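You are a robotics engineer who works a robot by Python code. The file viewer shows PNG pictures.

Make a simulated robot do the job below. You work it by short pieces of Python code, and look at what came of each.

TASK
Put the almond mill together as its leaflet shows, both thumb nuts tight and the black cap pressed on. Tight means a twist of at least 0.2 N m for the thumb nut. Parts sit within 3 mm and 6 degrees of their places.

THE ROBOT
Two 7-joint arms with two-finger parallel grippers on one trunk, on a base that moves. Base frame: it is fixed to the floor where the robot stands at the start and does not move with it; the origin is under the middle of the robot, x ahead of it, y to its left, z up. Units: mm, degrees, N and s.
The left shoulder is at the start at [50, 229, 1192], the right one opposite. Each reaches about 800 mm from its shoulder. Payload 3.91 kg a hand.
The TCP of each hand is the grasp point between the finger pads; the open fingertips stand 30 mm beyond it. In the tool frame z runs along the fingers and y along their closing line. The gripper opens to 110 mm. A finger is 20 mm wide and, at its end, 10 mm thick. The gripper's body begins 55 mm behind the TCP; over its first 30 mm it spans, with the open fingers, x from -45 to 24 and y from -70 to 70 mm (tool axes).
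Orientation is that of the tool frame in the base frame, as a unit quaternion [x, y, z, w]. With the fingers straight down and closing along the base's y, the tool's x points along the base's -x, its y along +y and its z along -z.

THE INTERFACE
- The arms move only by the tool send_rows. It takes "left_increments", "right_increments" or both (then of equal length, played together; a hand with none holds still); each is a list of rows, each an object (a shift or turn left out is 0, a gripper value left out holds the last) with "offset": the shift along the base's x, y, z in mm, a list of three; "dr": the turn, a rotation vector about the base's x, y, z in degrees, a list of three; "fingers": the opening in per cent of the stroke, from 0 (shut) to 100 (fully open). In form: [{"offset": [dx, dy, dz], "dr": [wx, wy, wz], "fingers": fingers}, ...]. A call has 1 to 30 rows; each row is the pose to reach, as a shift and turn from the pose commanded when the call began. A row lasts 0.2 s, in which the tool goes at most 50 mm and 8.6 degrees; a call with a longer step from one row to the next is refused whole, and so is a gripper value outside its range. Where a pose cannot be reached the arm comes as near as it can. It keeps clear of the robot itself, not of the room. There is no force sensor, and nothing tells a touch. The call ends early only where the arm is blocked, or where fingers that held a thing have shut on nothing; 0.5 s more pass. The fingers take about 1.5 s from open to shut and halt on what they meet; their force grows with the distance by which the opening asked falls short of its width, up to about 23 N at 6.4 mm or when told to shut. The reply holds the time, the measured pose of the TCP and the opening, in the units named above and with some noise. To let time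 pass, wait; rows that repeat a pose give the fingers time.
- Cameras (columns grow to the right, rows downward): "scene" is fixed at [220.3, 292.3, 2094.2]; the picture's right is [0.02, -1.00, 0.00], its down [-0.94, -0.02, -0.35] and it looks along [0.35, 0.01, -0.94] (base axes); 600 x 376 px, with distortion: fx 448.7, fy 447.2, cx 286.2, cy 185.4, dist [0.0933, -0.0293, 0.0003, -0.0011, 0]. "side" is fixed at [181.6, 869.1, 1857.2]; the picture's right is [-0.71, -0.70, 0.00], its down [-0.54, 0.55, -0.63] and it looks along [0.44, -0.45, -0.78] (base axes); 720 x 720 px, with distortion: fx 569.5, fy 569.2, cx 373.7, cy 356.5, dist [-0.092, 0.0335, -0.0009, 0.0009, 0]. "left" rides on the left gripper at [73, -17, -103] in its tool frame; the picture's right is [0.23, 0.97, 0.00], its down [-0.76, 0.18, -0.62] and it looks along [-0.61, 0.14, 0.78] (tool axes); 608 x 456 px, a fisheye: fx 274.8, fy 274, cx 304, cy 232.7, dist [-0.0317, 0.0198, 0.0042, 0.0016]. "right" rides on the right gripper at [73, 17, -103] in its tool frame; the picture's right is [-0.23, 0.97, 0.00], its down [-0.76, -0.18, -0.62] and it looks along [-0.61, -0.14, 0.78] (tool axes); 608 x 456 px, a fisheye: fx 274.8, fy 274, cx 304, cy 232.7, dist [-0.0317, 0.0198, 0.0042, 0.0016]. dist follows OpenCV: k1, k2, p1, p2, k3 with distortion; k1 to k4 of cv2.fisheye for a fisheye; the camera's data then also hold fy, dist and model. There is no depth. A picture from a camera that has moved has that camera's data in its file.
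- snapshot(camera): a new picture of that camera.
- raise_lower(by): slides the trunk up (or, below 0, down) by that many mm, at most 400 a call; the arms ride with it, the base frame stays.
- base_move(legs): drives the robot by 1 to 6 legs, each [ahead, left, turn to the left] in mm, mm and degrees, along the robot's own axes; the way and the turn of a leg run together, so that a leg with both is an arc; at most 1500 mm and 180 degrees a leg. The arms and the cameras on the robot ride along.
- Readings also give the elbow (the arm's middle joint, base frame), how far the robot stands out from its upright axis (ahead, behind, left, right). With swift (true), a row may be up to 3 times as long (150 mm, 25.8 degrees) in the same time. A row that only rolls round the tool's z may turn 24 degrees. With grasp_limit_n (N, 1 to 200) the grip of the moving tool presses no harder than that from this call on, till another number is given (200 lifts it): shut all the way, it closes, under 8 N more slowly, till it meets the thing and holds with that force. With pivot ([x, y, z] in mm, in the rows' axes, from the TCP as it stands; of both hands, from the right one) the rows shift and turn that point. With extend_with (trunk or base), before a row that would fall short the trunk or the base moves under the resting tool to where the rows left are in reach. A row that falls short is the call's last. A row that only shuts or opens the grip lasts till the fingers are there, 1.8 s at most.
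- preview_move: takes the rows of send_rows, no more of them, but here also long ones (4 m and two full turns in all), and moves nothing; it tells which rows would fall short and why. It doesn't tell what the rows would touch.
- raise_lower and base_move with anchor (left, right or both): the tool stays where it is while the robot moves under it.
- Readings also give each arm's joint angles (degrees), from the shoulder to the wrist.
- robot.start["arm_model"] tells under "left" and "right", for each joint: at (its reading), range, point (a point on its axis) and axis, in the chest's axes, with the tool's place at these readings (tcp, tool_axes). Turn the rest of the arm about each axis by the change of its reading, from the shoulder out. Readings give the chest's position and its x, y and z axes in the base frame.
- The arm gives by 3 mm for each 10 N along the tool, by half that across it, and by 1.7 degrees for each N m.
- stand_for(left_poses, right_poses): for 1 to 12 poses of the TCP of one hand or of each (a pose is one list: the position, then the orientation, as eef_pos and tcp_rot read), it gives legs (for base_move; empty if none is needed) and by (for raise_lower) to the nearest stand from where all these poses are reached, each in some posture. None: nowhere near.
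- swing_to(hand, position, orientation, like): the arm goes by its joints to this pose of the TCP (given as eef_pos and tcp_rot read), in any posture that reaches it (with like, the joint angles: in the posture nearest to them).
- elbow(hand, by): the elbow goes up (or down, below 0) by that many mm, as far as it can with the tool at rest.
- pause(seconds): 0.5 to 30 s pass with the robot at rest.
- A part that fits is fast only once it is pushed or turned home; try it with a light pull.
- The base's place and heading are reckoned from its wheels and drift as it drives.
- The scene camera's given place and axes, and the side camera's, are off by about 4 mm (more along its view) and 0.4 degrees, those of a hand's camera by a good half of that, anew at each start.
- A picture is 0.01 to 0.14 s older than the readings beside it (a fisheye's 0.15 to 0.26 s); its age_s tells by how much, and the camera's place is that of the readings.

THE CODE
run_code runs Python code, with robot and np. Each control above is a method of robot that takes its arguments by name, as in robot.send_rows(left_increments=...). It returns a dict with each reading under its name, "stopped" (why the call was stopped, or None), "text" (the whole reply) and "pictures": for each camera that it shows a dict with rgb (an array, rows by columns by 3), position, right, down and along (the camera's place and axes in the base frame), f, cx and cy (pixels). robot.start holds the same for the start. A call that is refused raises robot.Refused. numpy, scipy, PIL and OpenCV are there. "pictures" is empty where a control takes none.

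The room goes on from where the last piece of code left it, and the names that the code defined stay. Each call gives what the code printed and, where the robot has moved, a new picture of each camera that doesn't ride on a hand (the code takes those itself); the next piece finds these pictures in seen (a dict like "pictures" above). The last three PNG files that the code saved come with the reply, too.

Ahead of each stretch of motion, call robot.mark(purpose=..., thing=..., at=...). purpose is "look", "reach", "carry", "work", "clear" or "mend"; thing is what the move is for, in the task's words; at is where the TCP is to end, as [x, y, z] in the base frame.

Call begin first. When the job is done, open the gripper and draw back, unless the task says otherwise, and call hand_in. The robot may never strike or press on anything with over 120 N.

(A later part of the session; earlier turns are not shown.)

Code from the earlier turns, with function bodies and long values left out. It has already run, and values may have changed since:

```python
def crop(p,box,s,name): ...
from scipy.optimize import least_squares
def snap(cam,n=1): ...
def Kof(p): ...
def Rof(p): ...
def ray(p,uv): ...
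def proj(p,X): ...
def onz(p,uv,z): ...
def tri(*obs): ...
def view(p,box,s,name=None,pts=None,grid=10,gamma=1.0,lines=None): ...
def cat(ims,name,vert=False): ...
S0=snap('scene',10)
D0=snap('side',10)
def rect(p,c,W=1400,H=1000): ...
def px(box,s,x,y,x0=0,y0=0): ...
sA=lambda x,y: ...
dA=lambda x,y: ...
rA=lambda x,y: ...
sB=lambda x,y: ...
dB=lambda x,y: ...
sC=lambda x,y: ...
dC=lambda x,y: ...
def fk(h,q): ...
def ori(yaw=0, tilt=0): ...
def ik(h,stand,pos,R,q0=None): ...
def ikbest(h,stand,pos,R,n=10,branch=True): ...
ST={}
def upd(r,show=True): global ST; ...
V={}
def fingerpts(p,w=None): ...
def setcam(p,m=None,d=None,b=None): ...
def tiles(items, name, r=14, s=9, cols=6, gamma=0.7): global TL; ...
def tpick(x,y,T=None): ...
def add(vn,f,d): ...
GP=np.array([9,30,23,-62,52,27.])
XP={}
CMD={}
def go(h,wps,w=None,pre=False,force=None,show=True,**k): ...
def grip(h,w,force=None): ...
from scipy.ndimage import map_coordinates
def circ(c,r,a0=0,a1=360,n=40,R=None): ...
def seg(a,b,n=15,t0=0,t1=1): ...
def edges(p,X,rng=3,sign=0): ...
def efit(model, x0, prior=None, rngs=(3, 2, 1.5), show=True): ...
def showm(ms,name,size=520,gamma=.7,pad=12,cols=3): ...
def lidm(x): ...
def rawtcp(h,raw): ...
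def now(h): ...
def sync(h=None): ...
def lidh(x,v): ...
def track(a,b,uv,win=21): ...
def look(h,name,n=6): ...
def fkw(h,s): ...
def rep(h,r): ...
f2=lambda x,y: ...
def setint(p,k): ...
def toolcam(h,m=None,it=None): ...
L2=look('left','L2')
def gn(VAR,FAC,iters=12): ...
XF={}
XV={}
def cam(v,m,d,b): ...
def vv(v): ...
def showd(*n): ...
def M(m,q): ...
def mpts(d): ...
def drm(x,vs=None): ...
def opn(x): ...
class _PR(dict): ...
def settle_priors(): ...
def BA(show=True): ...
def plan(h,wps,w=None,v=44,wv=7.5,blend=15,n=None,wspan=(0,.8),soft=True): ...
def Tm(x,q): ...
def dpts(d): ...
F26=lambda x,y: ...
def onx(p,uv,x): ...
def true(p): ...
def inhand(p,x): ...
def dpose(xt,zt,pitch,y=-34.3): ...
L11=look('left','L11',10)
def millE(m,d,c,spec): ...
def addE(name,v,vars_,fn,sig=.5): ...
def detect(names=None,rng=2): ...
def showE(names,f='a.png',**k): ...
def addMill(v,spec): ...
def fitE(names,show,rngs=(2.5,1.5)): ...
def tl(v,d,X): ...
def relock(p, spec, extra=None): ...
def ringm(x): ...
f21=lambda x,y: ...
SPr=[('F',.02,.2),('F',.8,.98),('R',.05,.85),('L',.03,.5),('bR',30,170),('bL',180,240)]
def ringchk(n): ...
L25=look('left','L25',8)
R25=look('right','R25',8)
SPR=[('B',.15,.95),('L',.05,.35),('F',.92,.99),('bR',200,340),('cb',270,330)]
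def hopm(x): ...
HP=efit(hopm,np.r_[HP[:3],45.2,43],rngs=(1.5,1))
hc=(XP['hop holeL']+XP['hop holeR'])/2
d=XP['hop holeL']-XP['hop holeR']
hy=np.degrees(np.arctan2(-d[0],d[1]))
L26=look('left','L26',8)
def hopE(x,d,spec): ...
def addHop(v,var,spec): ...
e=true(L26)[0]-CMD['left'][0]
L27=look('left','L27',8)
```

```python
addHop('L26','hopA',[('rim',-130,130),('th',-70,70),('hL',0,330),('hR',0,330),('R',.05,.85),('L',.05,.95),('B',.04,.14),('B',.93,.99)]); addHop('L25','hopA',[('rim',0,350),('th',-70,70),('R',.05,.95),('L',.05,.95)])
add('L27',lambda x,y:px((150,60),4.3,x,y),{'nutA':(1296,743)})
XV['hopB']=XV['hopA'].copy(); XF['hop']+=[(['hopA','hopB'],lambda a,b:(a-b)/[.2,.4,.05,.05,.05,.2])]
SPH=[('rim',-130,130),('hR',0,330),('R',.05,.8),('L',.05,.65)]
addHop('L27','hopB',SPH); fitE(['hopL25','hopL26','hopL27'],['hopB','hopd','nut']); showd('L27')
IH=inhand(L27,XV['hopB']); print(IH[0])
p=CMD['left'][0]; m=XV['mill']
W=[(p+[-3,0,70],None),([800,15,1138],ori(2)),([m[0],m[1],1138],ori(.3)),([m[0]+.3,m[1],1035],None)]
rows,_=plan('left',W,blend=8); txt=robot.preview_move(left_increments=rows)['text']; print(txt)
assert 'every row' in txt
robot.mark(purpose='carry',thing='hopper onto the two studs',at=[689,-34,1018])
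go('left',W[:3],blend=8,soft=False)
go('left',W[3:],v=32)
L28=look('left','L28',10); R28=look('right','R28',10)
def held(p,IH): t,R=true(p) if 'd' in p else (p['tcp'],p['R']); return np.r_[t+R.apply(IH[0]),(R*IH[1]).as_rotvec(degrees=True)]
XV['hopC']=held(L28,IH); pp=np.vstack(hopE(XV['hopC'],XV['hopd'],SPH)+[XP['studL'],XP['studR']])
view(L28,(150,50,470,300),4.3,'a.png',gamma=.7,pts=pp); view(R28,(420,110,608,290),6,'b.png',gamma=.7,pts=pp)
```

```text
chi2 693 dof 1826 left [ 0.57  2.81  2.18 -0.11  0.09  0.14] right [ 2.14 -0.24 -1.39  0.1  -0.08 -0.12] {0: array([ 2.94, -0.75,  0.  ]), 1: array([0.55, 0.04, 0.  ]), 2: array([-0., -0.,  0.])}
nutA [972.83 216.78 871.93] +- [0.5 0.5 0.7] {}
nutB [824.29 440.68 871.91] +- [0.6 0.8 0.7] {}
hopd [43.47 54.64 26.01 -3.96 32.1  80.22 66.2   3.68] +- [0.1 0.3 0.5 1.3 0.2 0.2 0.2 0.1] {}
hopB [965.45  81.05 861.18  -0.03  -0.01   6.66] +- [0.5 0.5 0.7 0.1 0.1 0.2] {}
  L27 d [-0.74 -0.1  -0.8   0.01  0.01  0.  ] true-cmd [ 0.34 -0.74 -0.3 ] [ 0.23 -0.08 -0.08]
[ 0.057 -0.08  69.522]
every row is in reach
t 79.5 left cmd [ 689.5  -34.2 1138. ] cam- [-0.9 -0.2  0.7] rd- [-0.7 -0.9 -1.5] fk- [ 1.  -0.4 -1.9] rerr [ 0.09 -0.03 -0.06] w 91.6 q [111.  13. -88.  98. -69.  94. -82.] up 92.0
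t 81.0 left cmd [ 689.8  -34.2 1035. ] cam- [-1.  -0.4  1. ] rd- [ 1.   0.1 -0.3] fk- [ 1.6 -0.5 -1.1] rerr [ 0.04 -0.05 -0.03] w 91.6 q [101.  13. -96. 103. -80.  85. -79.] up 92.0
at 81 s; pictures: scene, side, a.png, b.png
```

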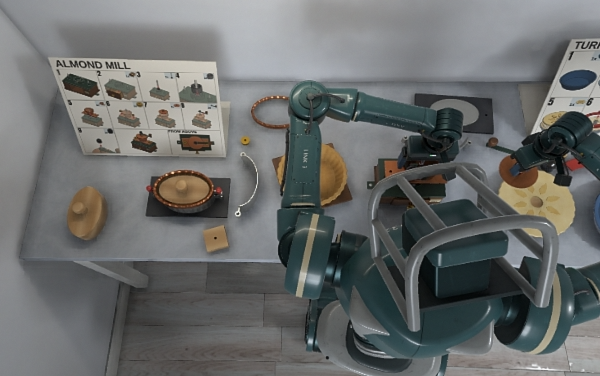

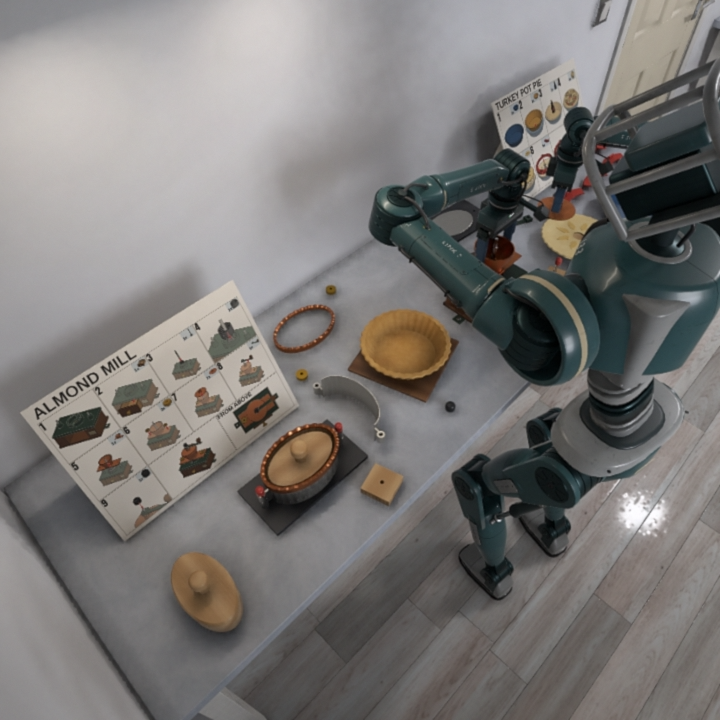

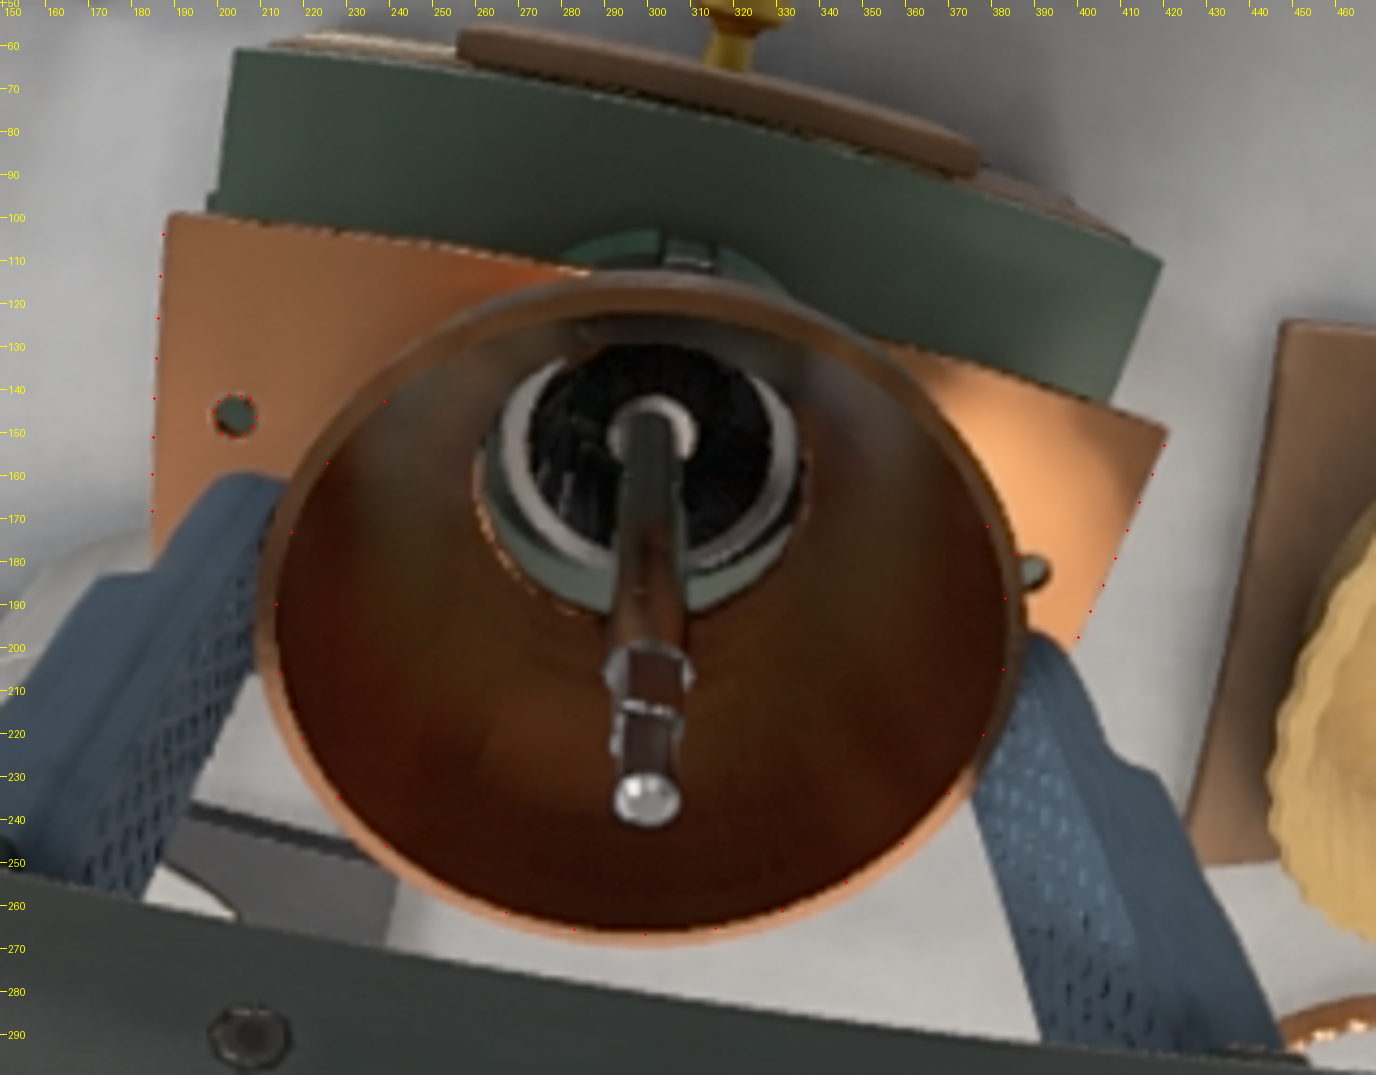

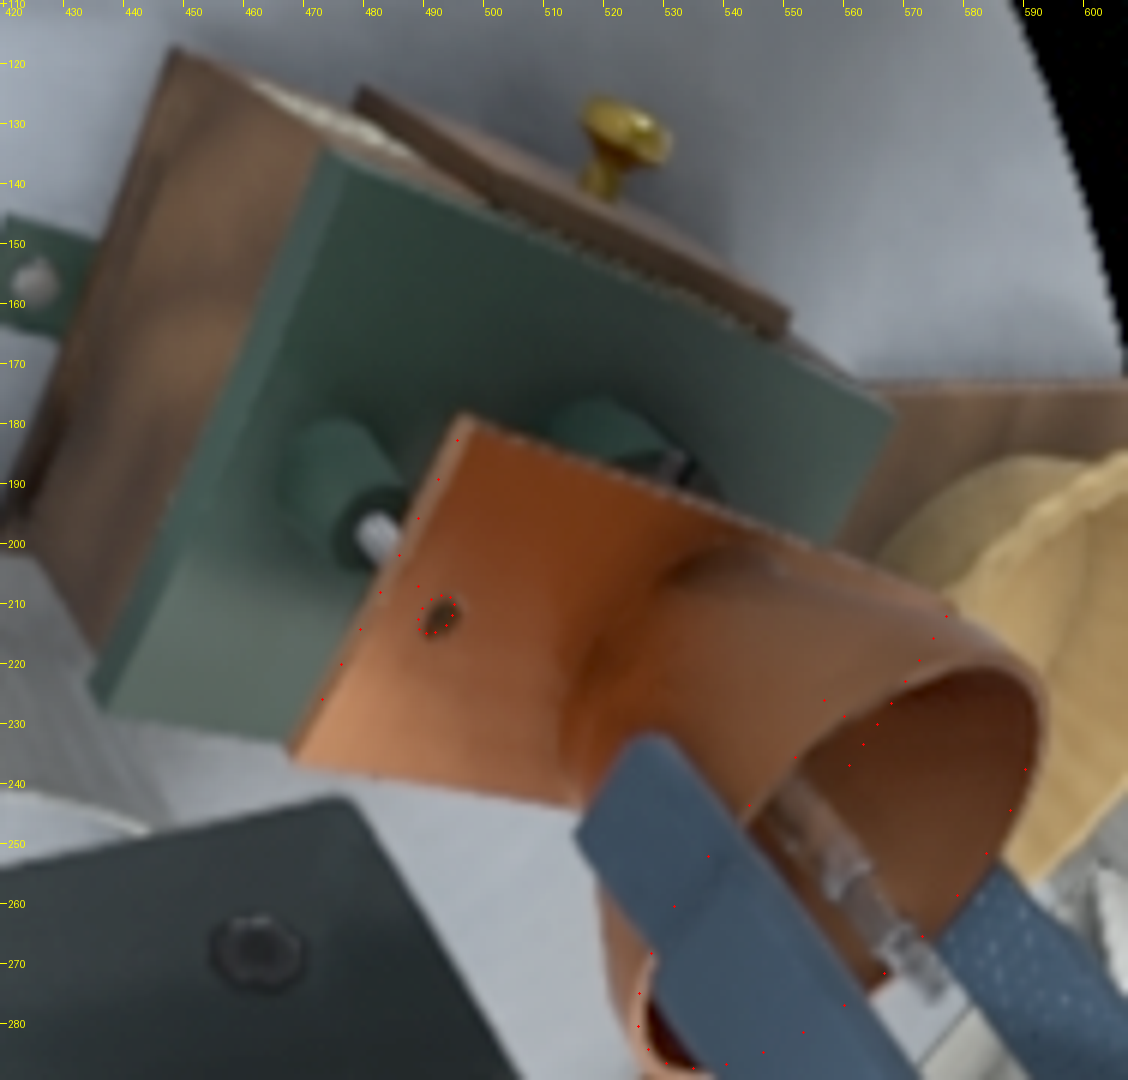

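```python
def shift(a,b,uv,r=8):
    g=lambda p:p['rgb'].astype(np.float32).mean(2)
    A,B=g(a),g(b); yy,xx=np.mgrid[-r:r+1,-r:r+1]; T=map_coordinates(A,[yy+uv[1],xx+uv[0]],order=1); T=(T-T.mean())/T.std()
    u,v=int(uv[0]),int(uv[1]); y0,x0=max(0,v-25),max(0,u-25); Bc=B[y0:v+25,x0:u+25]
    def f(d):
        S=map_coordinates(Bc,[yy+uv[1]+d[1]-y0,xx+uv[0]+d[0]-x0],order=3); return ((S-S.mean())/S.std()-T).ravel()
    s=least_squares(f,[0.01,0.01],diff_step=None); return s.x,np.sqrt(np.mean(s.fun**2))
TIE=[((424,77),930),((425,156),862),((218,204),870),((134,204),935),((212,62),885),((450,119),862),((380,85),860),((135,175),865),((199,229),870),((426,8),930)]
def tie(vn,vr='R25',T=None):
    X=[];D=[]
    for uv,z in T or TIE:
        d,e=shift(V[vr],V[vn],uv)
        if e<.3: X.append(onz(V[vr],uv,z)); D.append(d)
    X=np.array(X);D=np.array(D); print('tie',len(X),D.mean(0).round(2),D.std(0).round(2))
    XF['tie'+vn]=[(vv(vn)+['d:'+vr],lambda m,d,b,d0:(proj(cam(vn,m,d,b),X)-proj(cam(vr,m,d0,b),X)-D)/.12)]
tie('R28')
add('L28',lambda x,y:px((150,50),4.3,x,y),{'shaftM':(647.5,801),'top FR':(235,48),'top FL':(1165,263),'bd2':(1290,324)})
addMill('L28',[('F',.02,.25),('F',.8,.98),('R',.03,.28),('L',.03,.25)])
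addHop('L28','hopC',SPH+[('F',.75,.97)]); addHop('R28','hopC',[('hR',0,330),('B',.03,.3),('rim',110,200)])
XF['hop2']=[(['d:L27','hopB','d:L28','hopC'],lambda d1,a,d2,b:(tl('L27',d1,Tm(a,[0,0,54]))-tl('L28',d2,Tm(b,[0,0,54])))/.2)]
fitE(['millL28','hopL28','hopR28'],['hopC','stud','shaftM','mill']); showd('L28','R28')
print(Tm(XV['hopC'],[(0,66,-3),(0,-66,-3)]))
```

```text
tie 9 [ 0.07 -0.02] [0.08 0.04]
chi2 733 dof 1979 left [ 0.57  2.8   2.17 -0.11  0.09  0.15] right [ 2.15 -0.17 -1.37  0.12 -0.09 -0.11] {0: array([ 2.84, -0.47, -0.01]), 1: array([0.49, 0.19, 0.  ]), 2: array([-0., -0.,  0.])}
studL [689.21  31.84 958.83] +- [0.4 0.4 0.7] {'L2': 0.9}
studR [ 689.72 -100.06  958.83] +- [0.4 0.4 0.7] {'L1': 1.0, 'L2': 0.8, 'L13': 0.8}
shaftM [ 689.67  -33.65 1045.09] +- [0.4 0.4 0.6] {}
mill [689.46 -34.1  923.66   0.24] +- [0.4 0.3 0.5 0.1] {}
milld [54.04 57.86 87.92 65.93 35.17  0.46] +- [0.1 0.1 0.1 0.1 0.4 0.3] {}
hopC [689.76 -34.8  966.98  -0.17   0.12   0.49] +- [0.4 0.4 0.6 0.1 0.2 0.1] {}
  L28 d [ 0.02 -0.44  1.02  0.    0.03 -0.01] true-cmd [ 0.01 -0.56  1.36] [ 0.04 -0.02 -0.04]
  R28 d [ 0.26 -0.02 -0.51 -0.05 -0.02 -0.01] true-cmd [ 0.35 -0.02 -0.02] [-0.05 -0.01 -0.01]
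[[ 689.194   31.19   963.784]
 [ 690.318 -100.804  964.168]]
at 81 s; pictures: none, as the robot has not moved
```

```python
p=CMD['left'][0]+[-.3,.6,0]
def dz(h): t,R=now(h); return ((t[2]-1.4)+ST[h+'_eef_pos'][2]+2*(fkw(h,ST)[2]+.9))/4-CMD[h][0][2]
go('left',[(p-[0,0,1],ori(.1)),(p-[0,0,9.5],None)],v=5,blend=.5,soft=False); print(dz('left'))
if dz('left')<1.5: go('left',[(p-[0,0,19.5],None)],v=8); print(dz('left'))
L29=look('left','L29',8); R29=look('right','R29',8)
pp=np.vstack(hopE(np.r_[m[:2],948.5,0,0,.24],XV['hopd'],SPH)+[XP['studL'],XP['studR']])
view(L29,(150,50,470,300),4.3,'a.png',gamma=.7,pts=pp); view(R29,(420,110,608,290),6,'b.png',gamma=.7,pts=pp)
```

```text
t 82.1 left cmd [ 689.5  -33.6 1025.5] cam- [0.1 0.5 0.7] rd- [ 0.4  0.6 -0.6] fk- [ 1.3 -0.  -1.9] rerr [0.1  0.02 0.13] w 91.6 q [100.  14. -96. 103. -81.  84. -79.] up 92.0
-0.8443931672752569
t 83.4 left cmd [ 689.5  -33.6 1015.5] cam- [ 1.8 -0.8  1.6] rd- [ 0.4  0.8 -0.1] fk- [ 2.  -0.6 -0.4] rerr [ 0.09 -0.05  0.  ] w 91.6 q [ 99.  13. -97. 103. -82.  83. -79.] up 92.0
0.27586562601436526
at 83 s; pictures: scene, side, a.png, b.png
```

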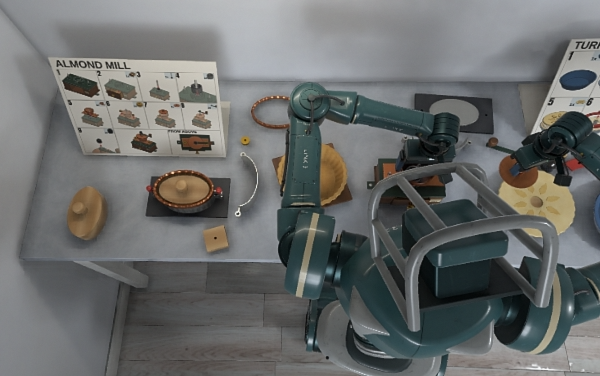

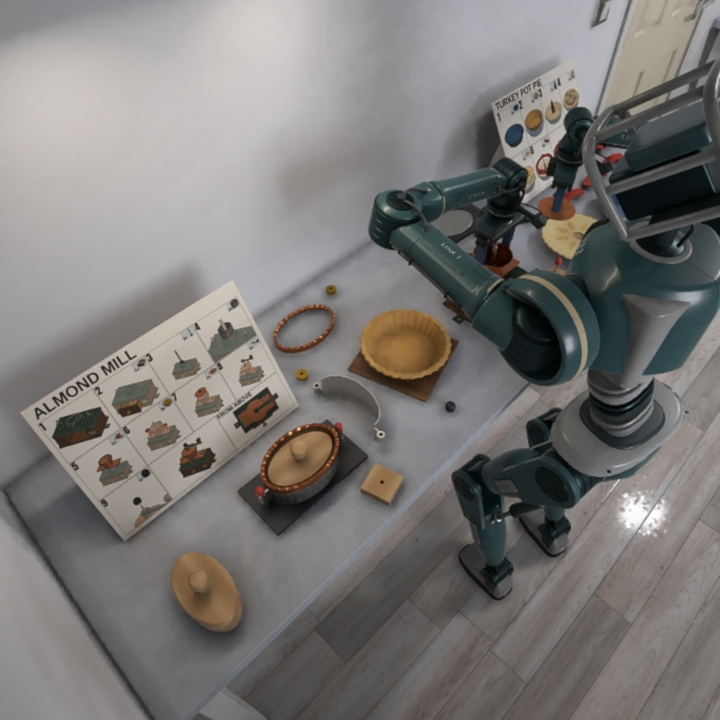

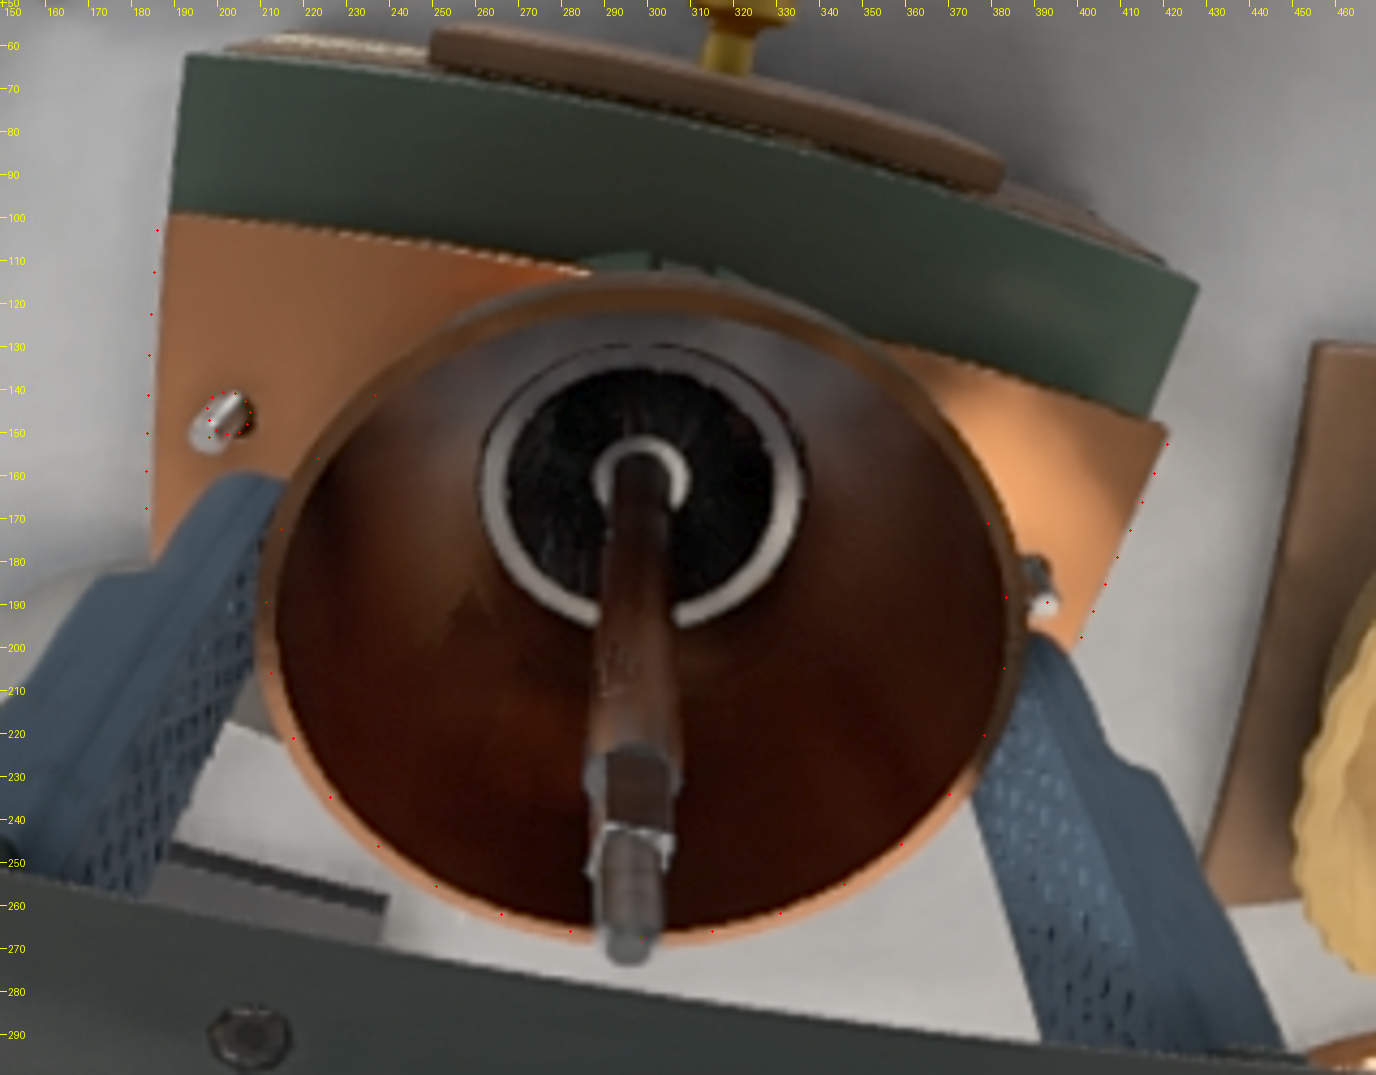

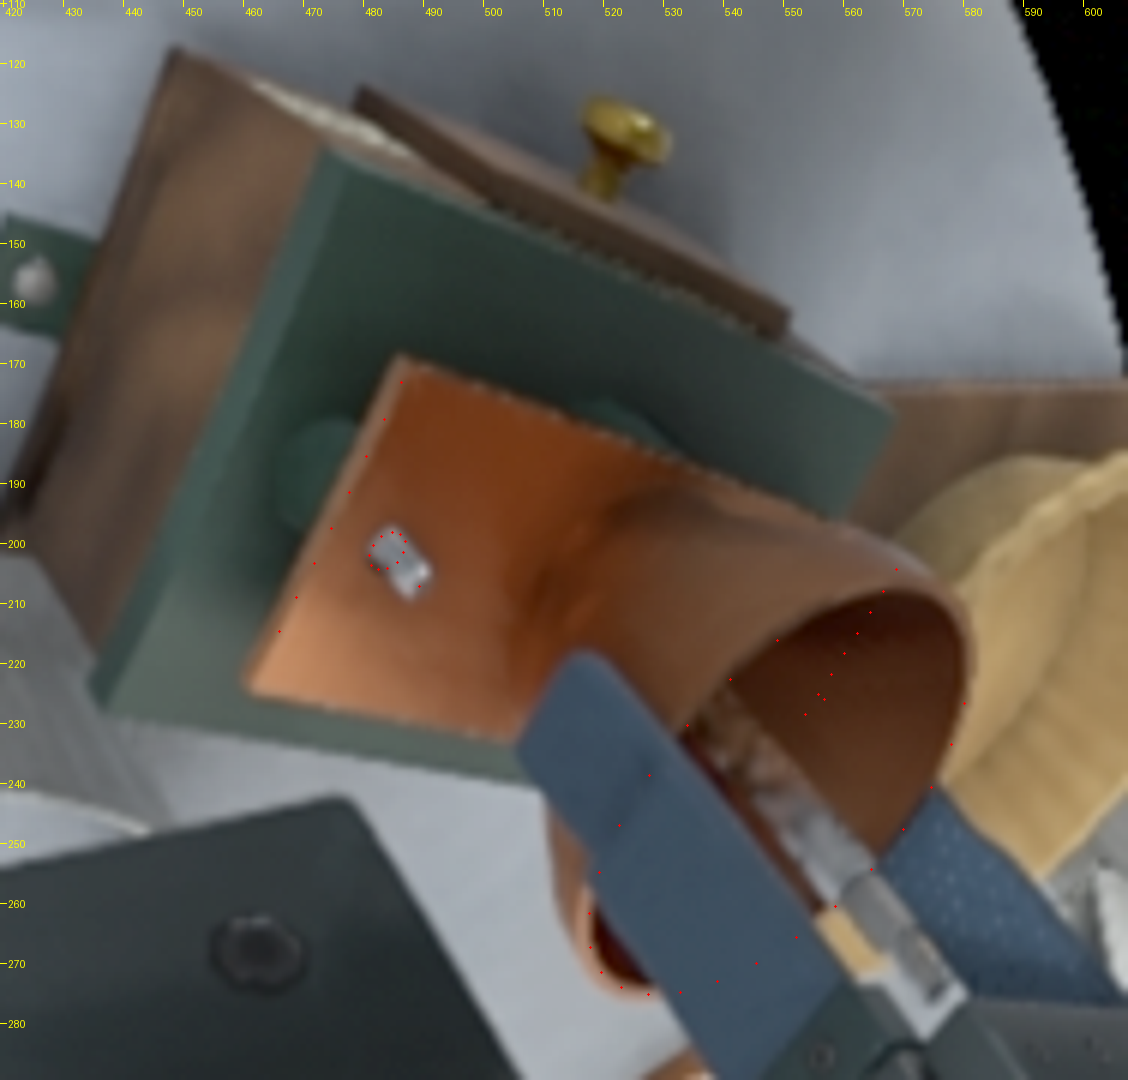

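```python
tc=toolcam('left'); f13=lambda x,y:px((130,50),4.5,x,y)
for nme,q in(('tip outer',(645,565)),('thin at step',(620,666)),('step outer',(580,670)),('thick top',(516,958)),('carriage',(490,965)),('inner top',(700,1020)),('R thin',(916,715)),('R step',(963,738)),('R top',(1021,1055))):
    print(nme,[onx(tc,f13(*q),x).round(1) for x in(8,10,12,14)])
t,R=L29['tcp'],L29['R']
def ony(p,uv,y): d=ray(p,uv); return p['position']+d*(y-p['position'][1])/d[1]
for q,y in(((585,648),-50),((517,738),-52),((850,950),-47),((735,1075),-60)): print(R.inv().apply(ony(R29,px((420,110),6,*q),t[1]+y)-t).round(1))
XV['nutd']=np.array([13.2,13.3,3])
def nutE(c,d,spec): return [circ(c-[0,0,d[1]*(k=='b')],d[2] if k=='h' else d[0],a,b,max(6,int((b-a)/15))) for k,a,b in spec]
def nm_(x): return [(v,X) for v in(L26,L27) for X in nutE(x[:3],x[3:],[('t',-20,140),('t',200,290),('b',200,290),('h',0,330)])]+[(L2,X) for X in nutE(x[:3],x[3:],[('t',-50,100),('b',160,250)])]
NA=efit(nm_,np.r_[XP['nutA'],13.2,13.3,3]); showm(nm_(NA),'a.png',size=400,pad=8)
cat([view(L25,(490,120,608,290),6,gamma=.8),view(L2,(465,150,590,310),6,gamma=.8)],'b.png')
cat([view(S0,(200,50,270,175),7,gamma=.8),view(D0,(220,270,345,425),6,gamma=.8)],'c.png')
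```

```text
tip outer [array([  8. , -15.4,  27.6]), array([ 10. , -15.4,  23.7]), array([ 12. , -15.4,  19.8]), array([ 14. , -15.3,  15.8])]
thin at step [array([  8. , -15.8,   4.6]), array([ 10. , -15.7,   1.4]), array([ 12. , -15.7,  -1.8]), array([ 14. , -15.6,  -5. ])]
step outer [array([  8. , -19.6,   2.6]), array([ 10. , -19.4,  -0.6]), array([ 12. , -19.3,  -3.7]), array([ 14. , -19.1,  -6.9])]
thick top [array([  8. , -19.2, -37.6]), array([ 10. , -19. , -39.5]), array([ 12. , -18.9, -41.4]), array([ 14. , -18.7, -43.4])]
carriage [array([  8. , -20.9, -38.7]), array([ 10. , -20.7, -40.6]), array([ 12. , -20.5, -42.5]), array([ 14. , -20.3, -44.4])]
inner top [array([  8. ,  -5.2, -40.6]), array([ 10. ,  -5.5, -42.5]), array([ 12. ,  -5.8, -44.3]), array([ 14. ,  -6.1, -46.1])]
R thin [array([ 8. , 15.1,  6.1]), array([10. , 14.2,  2.8]), array([12. , 13.3, -0.4]), array([14. , 12.4, -3.7])]
R step [array([ 8. , 20. ,  3.5]), array([10. , 18.9,  0.3]), array([12. , 17.9, -2.9]), array([14. , 16.8, -6. ])]
R top [array([  8. ,  19.7, -39.5]), array([ 10. ,  18.6, -41.4]), array([ 12. ,  17.6, -43.2]), array([ 14. ,  16.6, -45.1])]
[  9.5 -50.   33.2]
[ -9.2 -52.1  34. ]
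[ 11.1 -46.9 -33.9]
[ -7.7 -60.  -38.6]
[973.19 217.43 871.38  12.97   8.97   3.01] +- [0.22 0.39 0.43 0.09 0.21 0.07] med px 0.1 n [10, 6, 6, 22, 10, 6, 6, 22, 8, 6]
at 83 s; pictures: a.png, b.png, c.png
```

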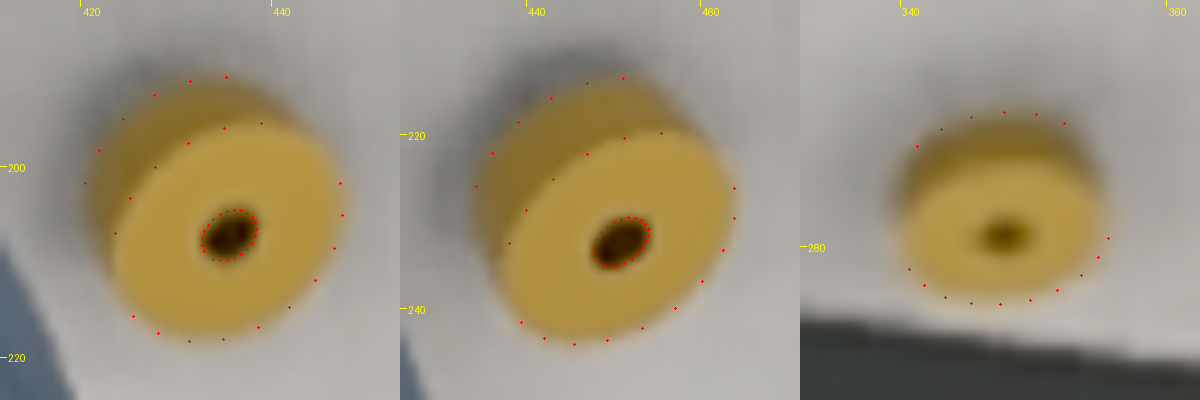

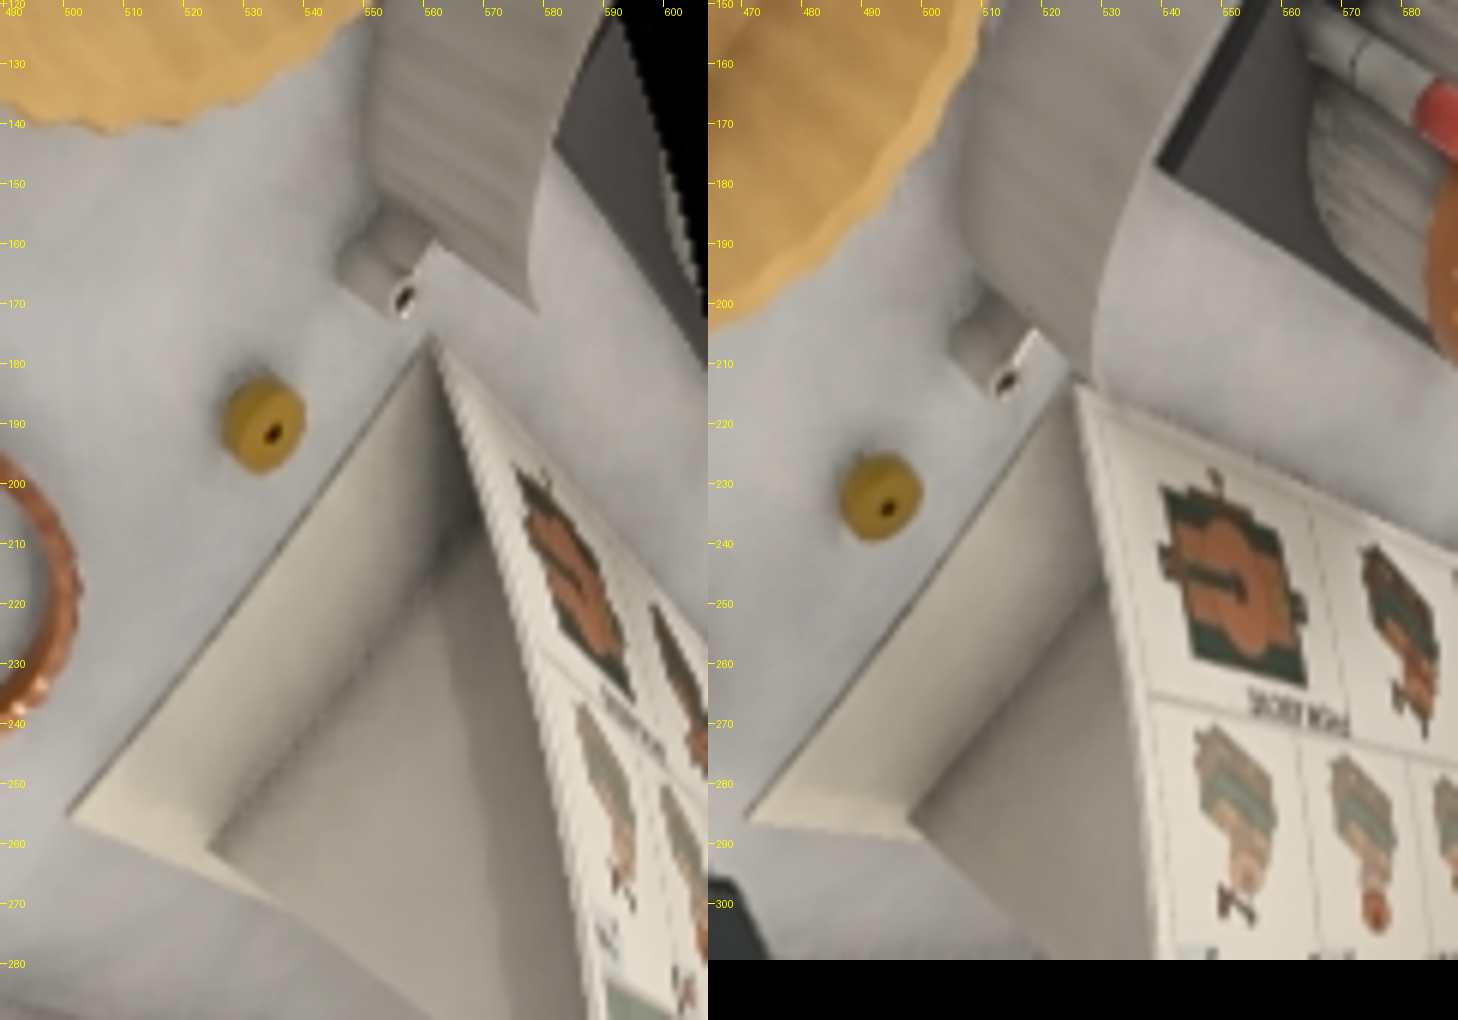

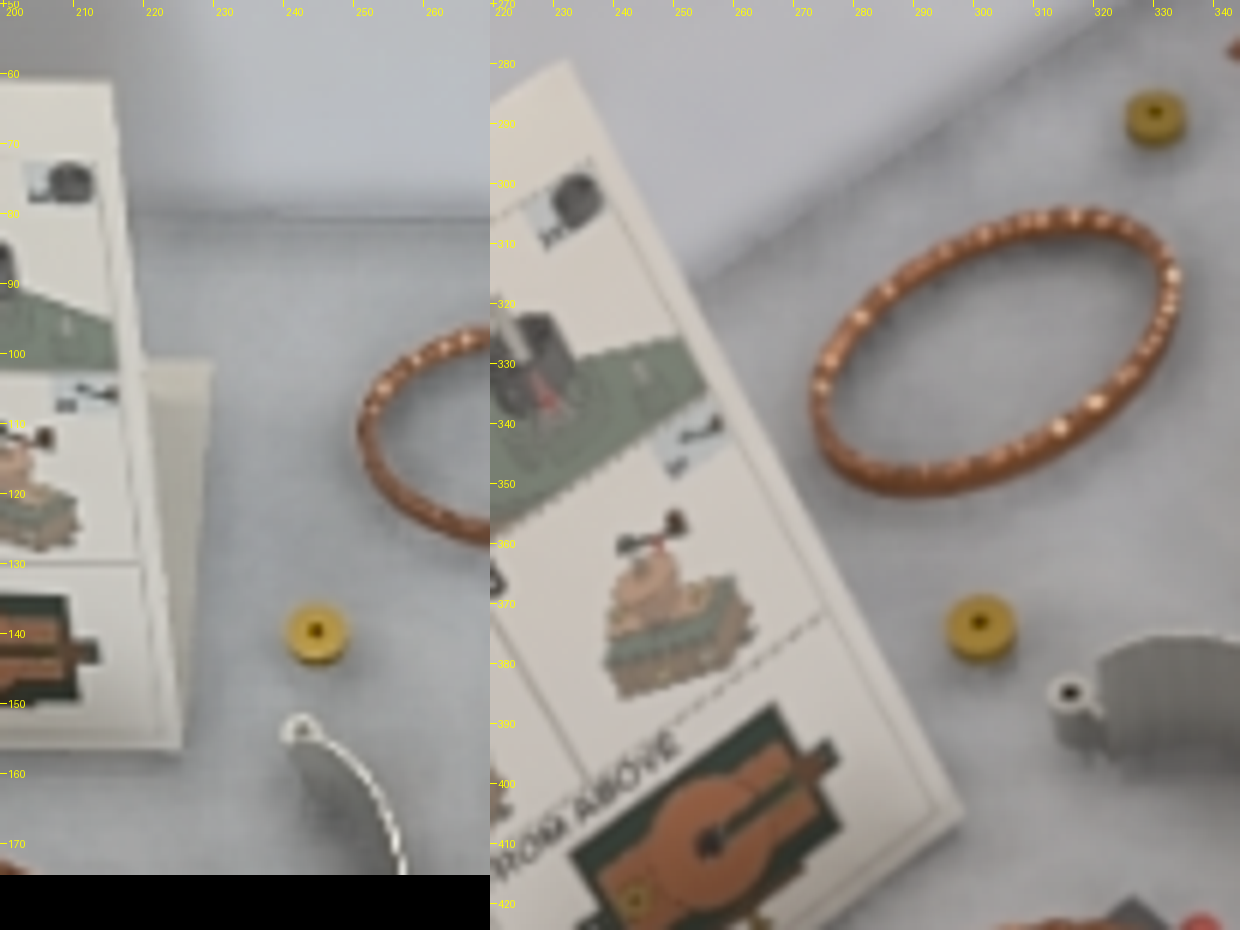

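```python
_gn=gn; G1=[27.,1.5]
def gn(VAR,FAC,iters=12):
    F=[f for f in FAC if f[0]!=['g']]+[(['g'],lambda g:(g[1]-G1[0])/G1[1])]
    return _gn(VAR,F,iters)
for v in('L22','L23','L24'): addMill(v,SPr)
detect(['millL22','millL23','millL24'],1.5)
G1=[30,5]; BA(['mill','nut']); print(GP); showd('L7','L10','L18','L20','L21','L23','L24')
fa=lambda x,y:px((490,120),6,x,y); fb=lambda x,y:px((465,150),6,x,y,708); fs=lambda x,y:px((200,50),7,x,y); fd=lambda x,y:px((220,270),6,x,y,490)
OBS={'eye3':tri((L25,fa(404,298)),(L2,fb(1006,382)),(D0,fd(1070,693))),'wallend':tri((L25,fa(537,318)),(D0,fd(1095,662))),'leafB':tri((S0,fs(182,749)),(D0,fd(966,815)),(L2,fb(1076,384))),'leafT':tri((S0,fs(112,84)),(D0,fd(566,58)))}
print(OBS)
```

```text
chi2 756 dof 2098 left [ 0.52  2.81  0.66 -0.11  0.11  0.14] right [ 2.11 -0.19 -2.88  0.12 -0.08 -0.11] {0: array([ 2.79, -0.47, -0.  ]), 1: array([0.44, 0.12, 0.01]), 2: array([-0., -0.,  0.])}
nutA [972.81 216.95 873.31] +- [0.5 0.5 0.8] {}
nutB [824.26 440.91 873.29] +- [0.6 0.7 0.8] {}
mill [689.47 -34.08 925.08   0.23] +- [0.4 0.3 0.7 0.1] {}
milld [54.04 57.86 87.94 65.94 35.17  0.44] +- [0.1 0.1 0.1 0.1 0.4 0.3] {}
[  9.533  28.093  22.809 -64.526  45.418  24.936]
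  L7 d [ 0.06 -0.47 -0.37  0.   -0.02  0.01] true-cmd [ 1.26 -0.64  1.09] [-0.07  0.32 -0.05]
  L10 d [-0.24  0.09 -1.01  0.02  0.   -0.02] true-cmd [-4.39 -0.35  0.02] [ 0.25  0.79 -0.04]
  L18 d [ 0.27 -0.37  0.26 -0.   -0.   -0.  ] true-cmd [ 0.16 -1.47  1.56] [ 0.06 -0.08 -0.14]
  L20 d [ 0.53  0.48  0.41 -0.02  0.    0.04] true-cmd [0.98 0.85 1.18] [-0.2  -0.27  0.11]
  L21 d [ 0.    0.33  0.97  0.02 -0.02  0.05] true-cmd [0.58 0.35 1.24] [-0.06 -0.16  0.04]
  L23 d [ 0.25 -0.26 -0.38 -0.01 -0.01  0.  ] true-cmd [-0.53  0.18  1.12] [0.05 0.03 0.06]
  L24 d [ 0.32 -0.15  0.26  0.    0.    0.  ] true-cmd [ 0.54 -3.14  4.31] [-0.2   0.23 -0.01]
{'eye3': (array([771.5, 443.1, 883. ]), [[-0.2, 0.1], [0.2, 0.0], [0.1, 0.0]]), 'wallend': (array([753.7, 444.7, 920.1]), [[0.0, -0.3], [-0.2, -0.1]]), 'leafB': (array([770.5, 496.3, 864.9]), [[0.0, 0.3], [-0.4, -0.4], [-0.0, -0.1]]), 'leafT': (array([ 920.7,  495.7, 1125. ]), [[-0.0, -0.1], [0.1, 0.1]])}
at 83 s; pictures: none, as the robot has not moved
```

```python
G1=[27.5,1]; BA(['mill','nut','stud','shaftM','mc'])
def boxpts(x,y,z,s=2.):
    g=np.stack(np.meshgrid(*[np.linspace(a,b,max(2,int(abs(b-a)/s)+1)) for a,b in(x,y,z)]),-1).reshape(-1,3)
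    lo,hi=g.min(0),g.max(0); return g[((g==lo)|(g==hi)).any(1)]
def handpts(w,h='left'):
    o=[]
    for s in(-1,1): o+=[boxpts((-10.5,10.5),(s*w/2,s*(w/2+10.5)),(0,31.5)),boxpts((-10.5,10.5),(s*w/2,s*(w/2+14.5)),(-41,1)),boxpts((-12,12),(s*w/2,s*(w/2+16.5)),(-56,-40))]
    cy=-17 if h=='left' else 17
    return np.vstack(o+[boxpts((-45,24),(-62,62),(-100,-55),4),boxpts((55,95),(cy-20,cy+20),(-135,-90),5)])
def clear(X):
    m=XV['mill']; r=np.hypot(X[:,0]-m[0],X[:,1]-m[1]); z=X[:,2]-(m[2]+24.6)
    prof=np.vstack([seg((29,0,0),(29,14,0),8),seg((29,14,0),(46,52,0),30),seg((46,52,0),(46,55.5,0),4),seg((46,55.5,0),(5,55.5,0),20),seg((5,55,0),(5,98,0),20)])
    return np.hypot(r[:,None]-prof[:,0],z[:,None]-prof[:,1]).min()
def nutpose(top,yaw,tilt,depth=10.5):
    # hand pose with the nut's top centre at top
    R=ori(yaw,tilt); s=np.sign(tilt); corner=R.apply([10*s,0,31.5]); fw=np.array([np.cos(np.radians(yaw)),np.sin(np.radians(yaw)),0])
    return np.array(top)-[0,0,depth]-fw*s*4.5-corner,R
m=XV['mill']; zt=m[2]+24.6+13.2
for nme,y,ts in(('L',66,(-25,-30)),('R',-66,(25,30))):
    top=M(m,[0,y,0]); top[2]=zt
    for tilt in ts:
        for w in(26,34):
            H=handpts(w); print(nme,tilt,w,[round(float(clear((lambda p,R:p+R.apply(H))(*nutpose(top,90+a,tilt)))),1) for a in(-80,-70,-60,-50,0,50,60,70,80)])
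st2=(324.8,59.6,-11.8,1190.5)
for y,tilt in((66,-30),(-66,30)):
    top=M(m,[0,y,0]); top[2]=zt
    for a in(70,35,0,-35,-70): q,e,el=ikbest('left',st2,*nutpose(top,90+a,tilt)); print(y,a,q.round(),round(e,1),el.round())
for k,yaw,tilt in(('nutA',150,-30),('nutB',90,30)): q,e,el=ikbest('left',st2,*nutpose(XP[k],yaw,tilt),branch=False); print(k,q.round(),round(e,1),el.round())
```

```text
chi2 756 dof 2098 left [ 0.5   2.81  0.44 -0.11  0.11  0.14] right [ 2.09 -0.19 -3.1   0.12 -0.08 -0.11] {0: array([ 2.77, -0.46, -0.  ]), 1: array([0.42, 0.12, 0.01]), 2: array([-0., -0.,  0.])}
studL [689.24  31.88 960.46] +- [0.4 0.4 0.7] {'L2': 0.9}
studR [ 689.74 -100.04  960.45] +- [0.4 0.4 0.7] {'L1': 1.0, 'L2': 0.7, 'L13': 0.8}
nutA [972.83 216.97 873.51] +- [0.5 0.5 0.7] {}
nutB [824.27 440.94 873.49] +- [0.6 0.7 0.7] {}
shaftM [ 689.74  -33.63 1046.73] +- [0.4 0.4 0.7] {}
mill [689.49 -34.07 925.28   0.23] +- [0.4 0.3 0.6 0.1] {}
milld [54.05 57.86 87.95 65.95 35.17  0.44] +- [0.1 0.1 0.1 0.1 0.4 0.3] {}
mc [25.74 17.21 31.8  15.77  8.19 10.69 22.14] +- [0.1 0.3 0.1 0.1 0.1 0.1 0.3] {}
L -25 26 [0.1, 0.2, 1.9, 6.0, 23.4, 6.2, 2.1, 0.2, 0.1]
L -25 34 [0.1, 0.2, 0.1, 4.5, 24.4, 4.7, 0.1, 0.2, 0.0]
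L -30 26 [0.2, 0.8, 5.0, 8.8, 23.5, 9.0, 5.1, 1.0, 0.2]
L -30 34 [0.1, 0.1, 2.7, 7.2, 24.5, 7.4, 2.9, 0.1, 0.1]
R 25 26 [0.1, 0.2, 1.9, 6.0, 23.4, 6.2, 2.1, 0.2, 0.1]
R 25 34 [0.1, 0.2, 0.1, 4.5, 24.4, 4.7, 0.1, 0.2, 0.0]
R 30 26 [0.2, 0.8, 5.0, 8.8, 23.5, 9.0, 5.1, 1.0, 0.2]
R 30 34 [0.1, 0.1, 2.7, 7.2, 24.5, 7.4, 2.9, 0.1, 0.1]
66 70 [ 100.   24. -108.  135. -123.   81.  109.] 0.0 [ 724.  323. 1236.]
66 35 [  83.   42.  -93.  137. -124.   71.   57.] 0.0 [ 697.  412. 1162.]
66 0 [  76.   47.  -83.  128. -101.   63.    2.] 0.0 [ 678.  439. 1137.]
66 -35 [ 80.  42. -86. 114. -77.  69. -46.] 0.0 [ 694.  415. 1150.]
66 -70 [ 90.  31. -97. 100. -61.  79. -85.] 0.0 [ 719.  359. 1186.]
-66 70 [  94.   -9. -105.   58.  -53.   96.   56.] 0.0 [ 704.  146. 1205.]
-66 35 [  95.  -19. -109.   51.  -61.  105.   24.] 0.0 [ 676.   98. 1208.]
-66 0 [  97.  -22. -109.   58.  -73.  105.   -1.] 0.0 [ 666.   85. 1219.]
-66 -35 [ 100.  -19. -108.   75.  -86.  100.  -22.] 0.0 [ 672.   97. 1236.]
-66 -70 [ 103.  -13. -107.   94.  -99.   92.  -42.] 0.0 [ 689.  129. 1250.]
nutA [  62.   51.  -73.   85. -115.   55.   16.] 0.0 [ 651.  461. 1098.]
nutB [  83.   67. -105.   98. -117.   91.  -42.] 0.0 [ 612.  517. 1169.]
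at 83 s; pictures: none, as the robot has not moved
```

```python
pA,RA=nutpose(XP['nutA'],146,-30)
p=CMD['left'][0]
W=[(p+[2,0,80],None),([860,150,1030],ori(95,-18)),(pA+[0,0,32],RA)]
rows,_=plan('left',W+[(pA,None)],blend=8,wv=8); txt=robot.preview_move(left_increments=rows)['text']; print(txt,len(rows))
assert 'every row' in txt
robot.mark(purpose='clear',thing='hopper',at=(p+[2,0,80]).round().tolist())
grip('left',104)
robot.mark(purpose='reach',thing='first thumb nut',at=pA.round().tolist())
go('left',W,w=42,blend=8,wv=8,wspan=(.15,.8))
L30=look('left','L30',8); R30=look('right','R30',8)
view(L30,(0,0,608,340),2.6,'a.png',grid=50,gamma=.8,pts=np.vstack([circ(XP['nutA'],13,n=16),list(XP.values())]))
pp=np.vstack(hopE(np.r_[m[:2],m[2]+24.6,0,0,.24],XV['hopd'],SPH)+[XP['studL'],XP['studR'],XP['shaftM']]); view(R30,(420,110,608,290),5,'b.png',gamma=.7,pts=pp)
```

```text
every row is in reach 25
t 84.0 left cmd [ 689.5  -33.6 1015.5] cam- [ 2.  -0.9  1.8] rd- [0.5 0.7 0. ] fk- [ 2.1 -0.6 -0.3] rerr [ 0.07 -0.07  0.01] w 103.8 q [ 99.  13. -97. 103. -82.  83. -79.] up 92.0
t 89.1 left cmd [963.2 223.5 927.3] cam- [-0.2 -0.1  0.8] rd- [ 1.3  0.4 -0.4] fk- [ 1.6 -0.7 -1.5] rerr [ 0.23  0.15 -0.26] w 41.3 q [  87.   53. -104.   85.  -98.   44.   14.] up 92.0
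at 89 s; pictures: scene, side, a.png, b.png
```

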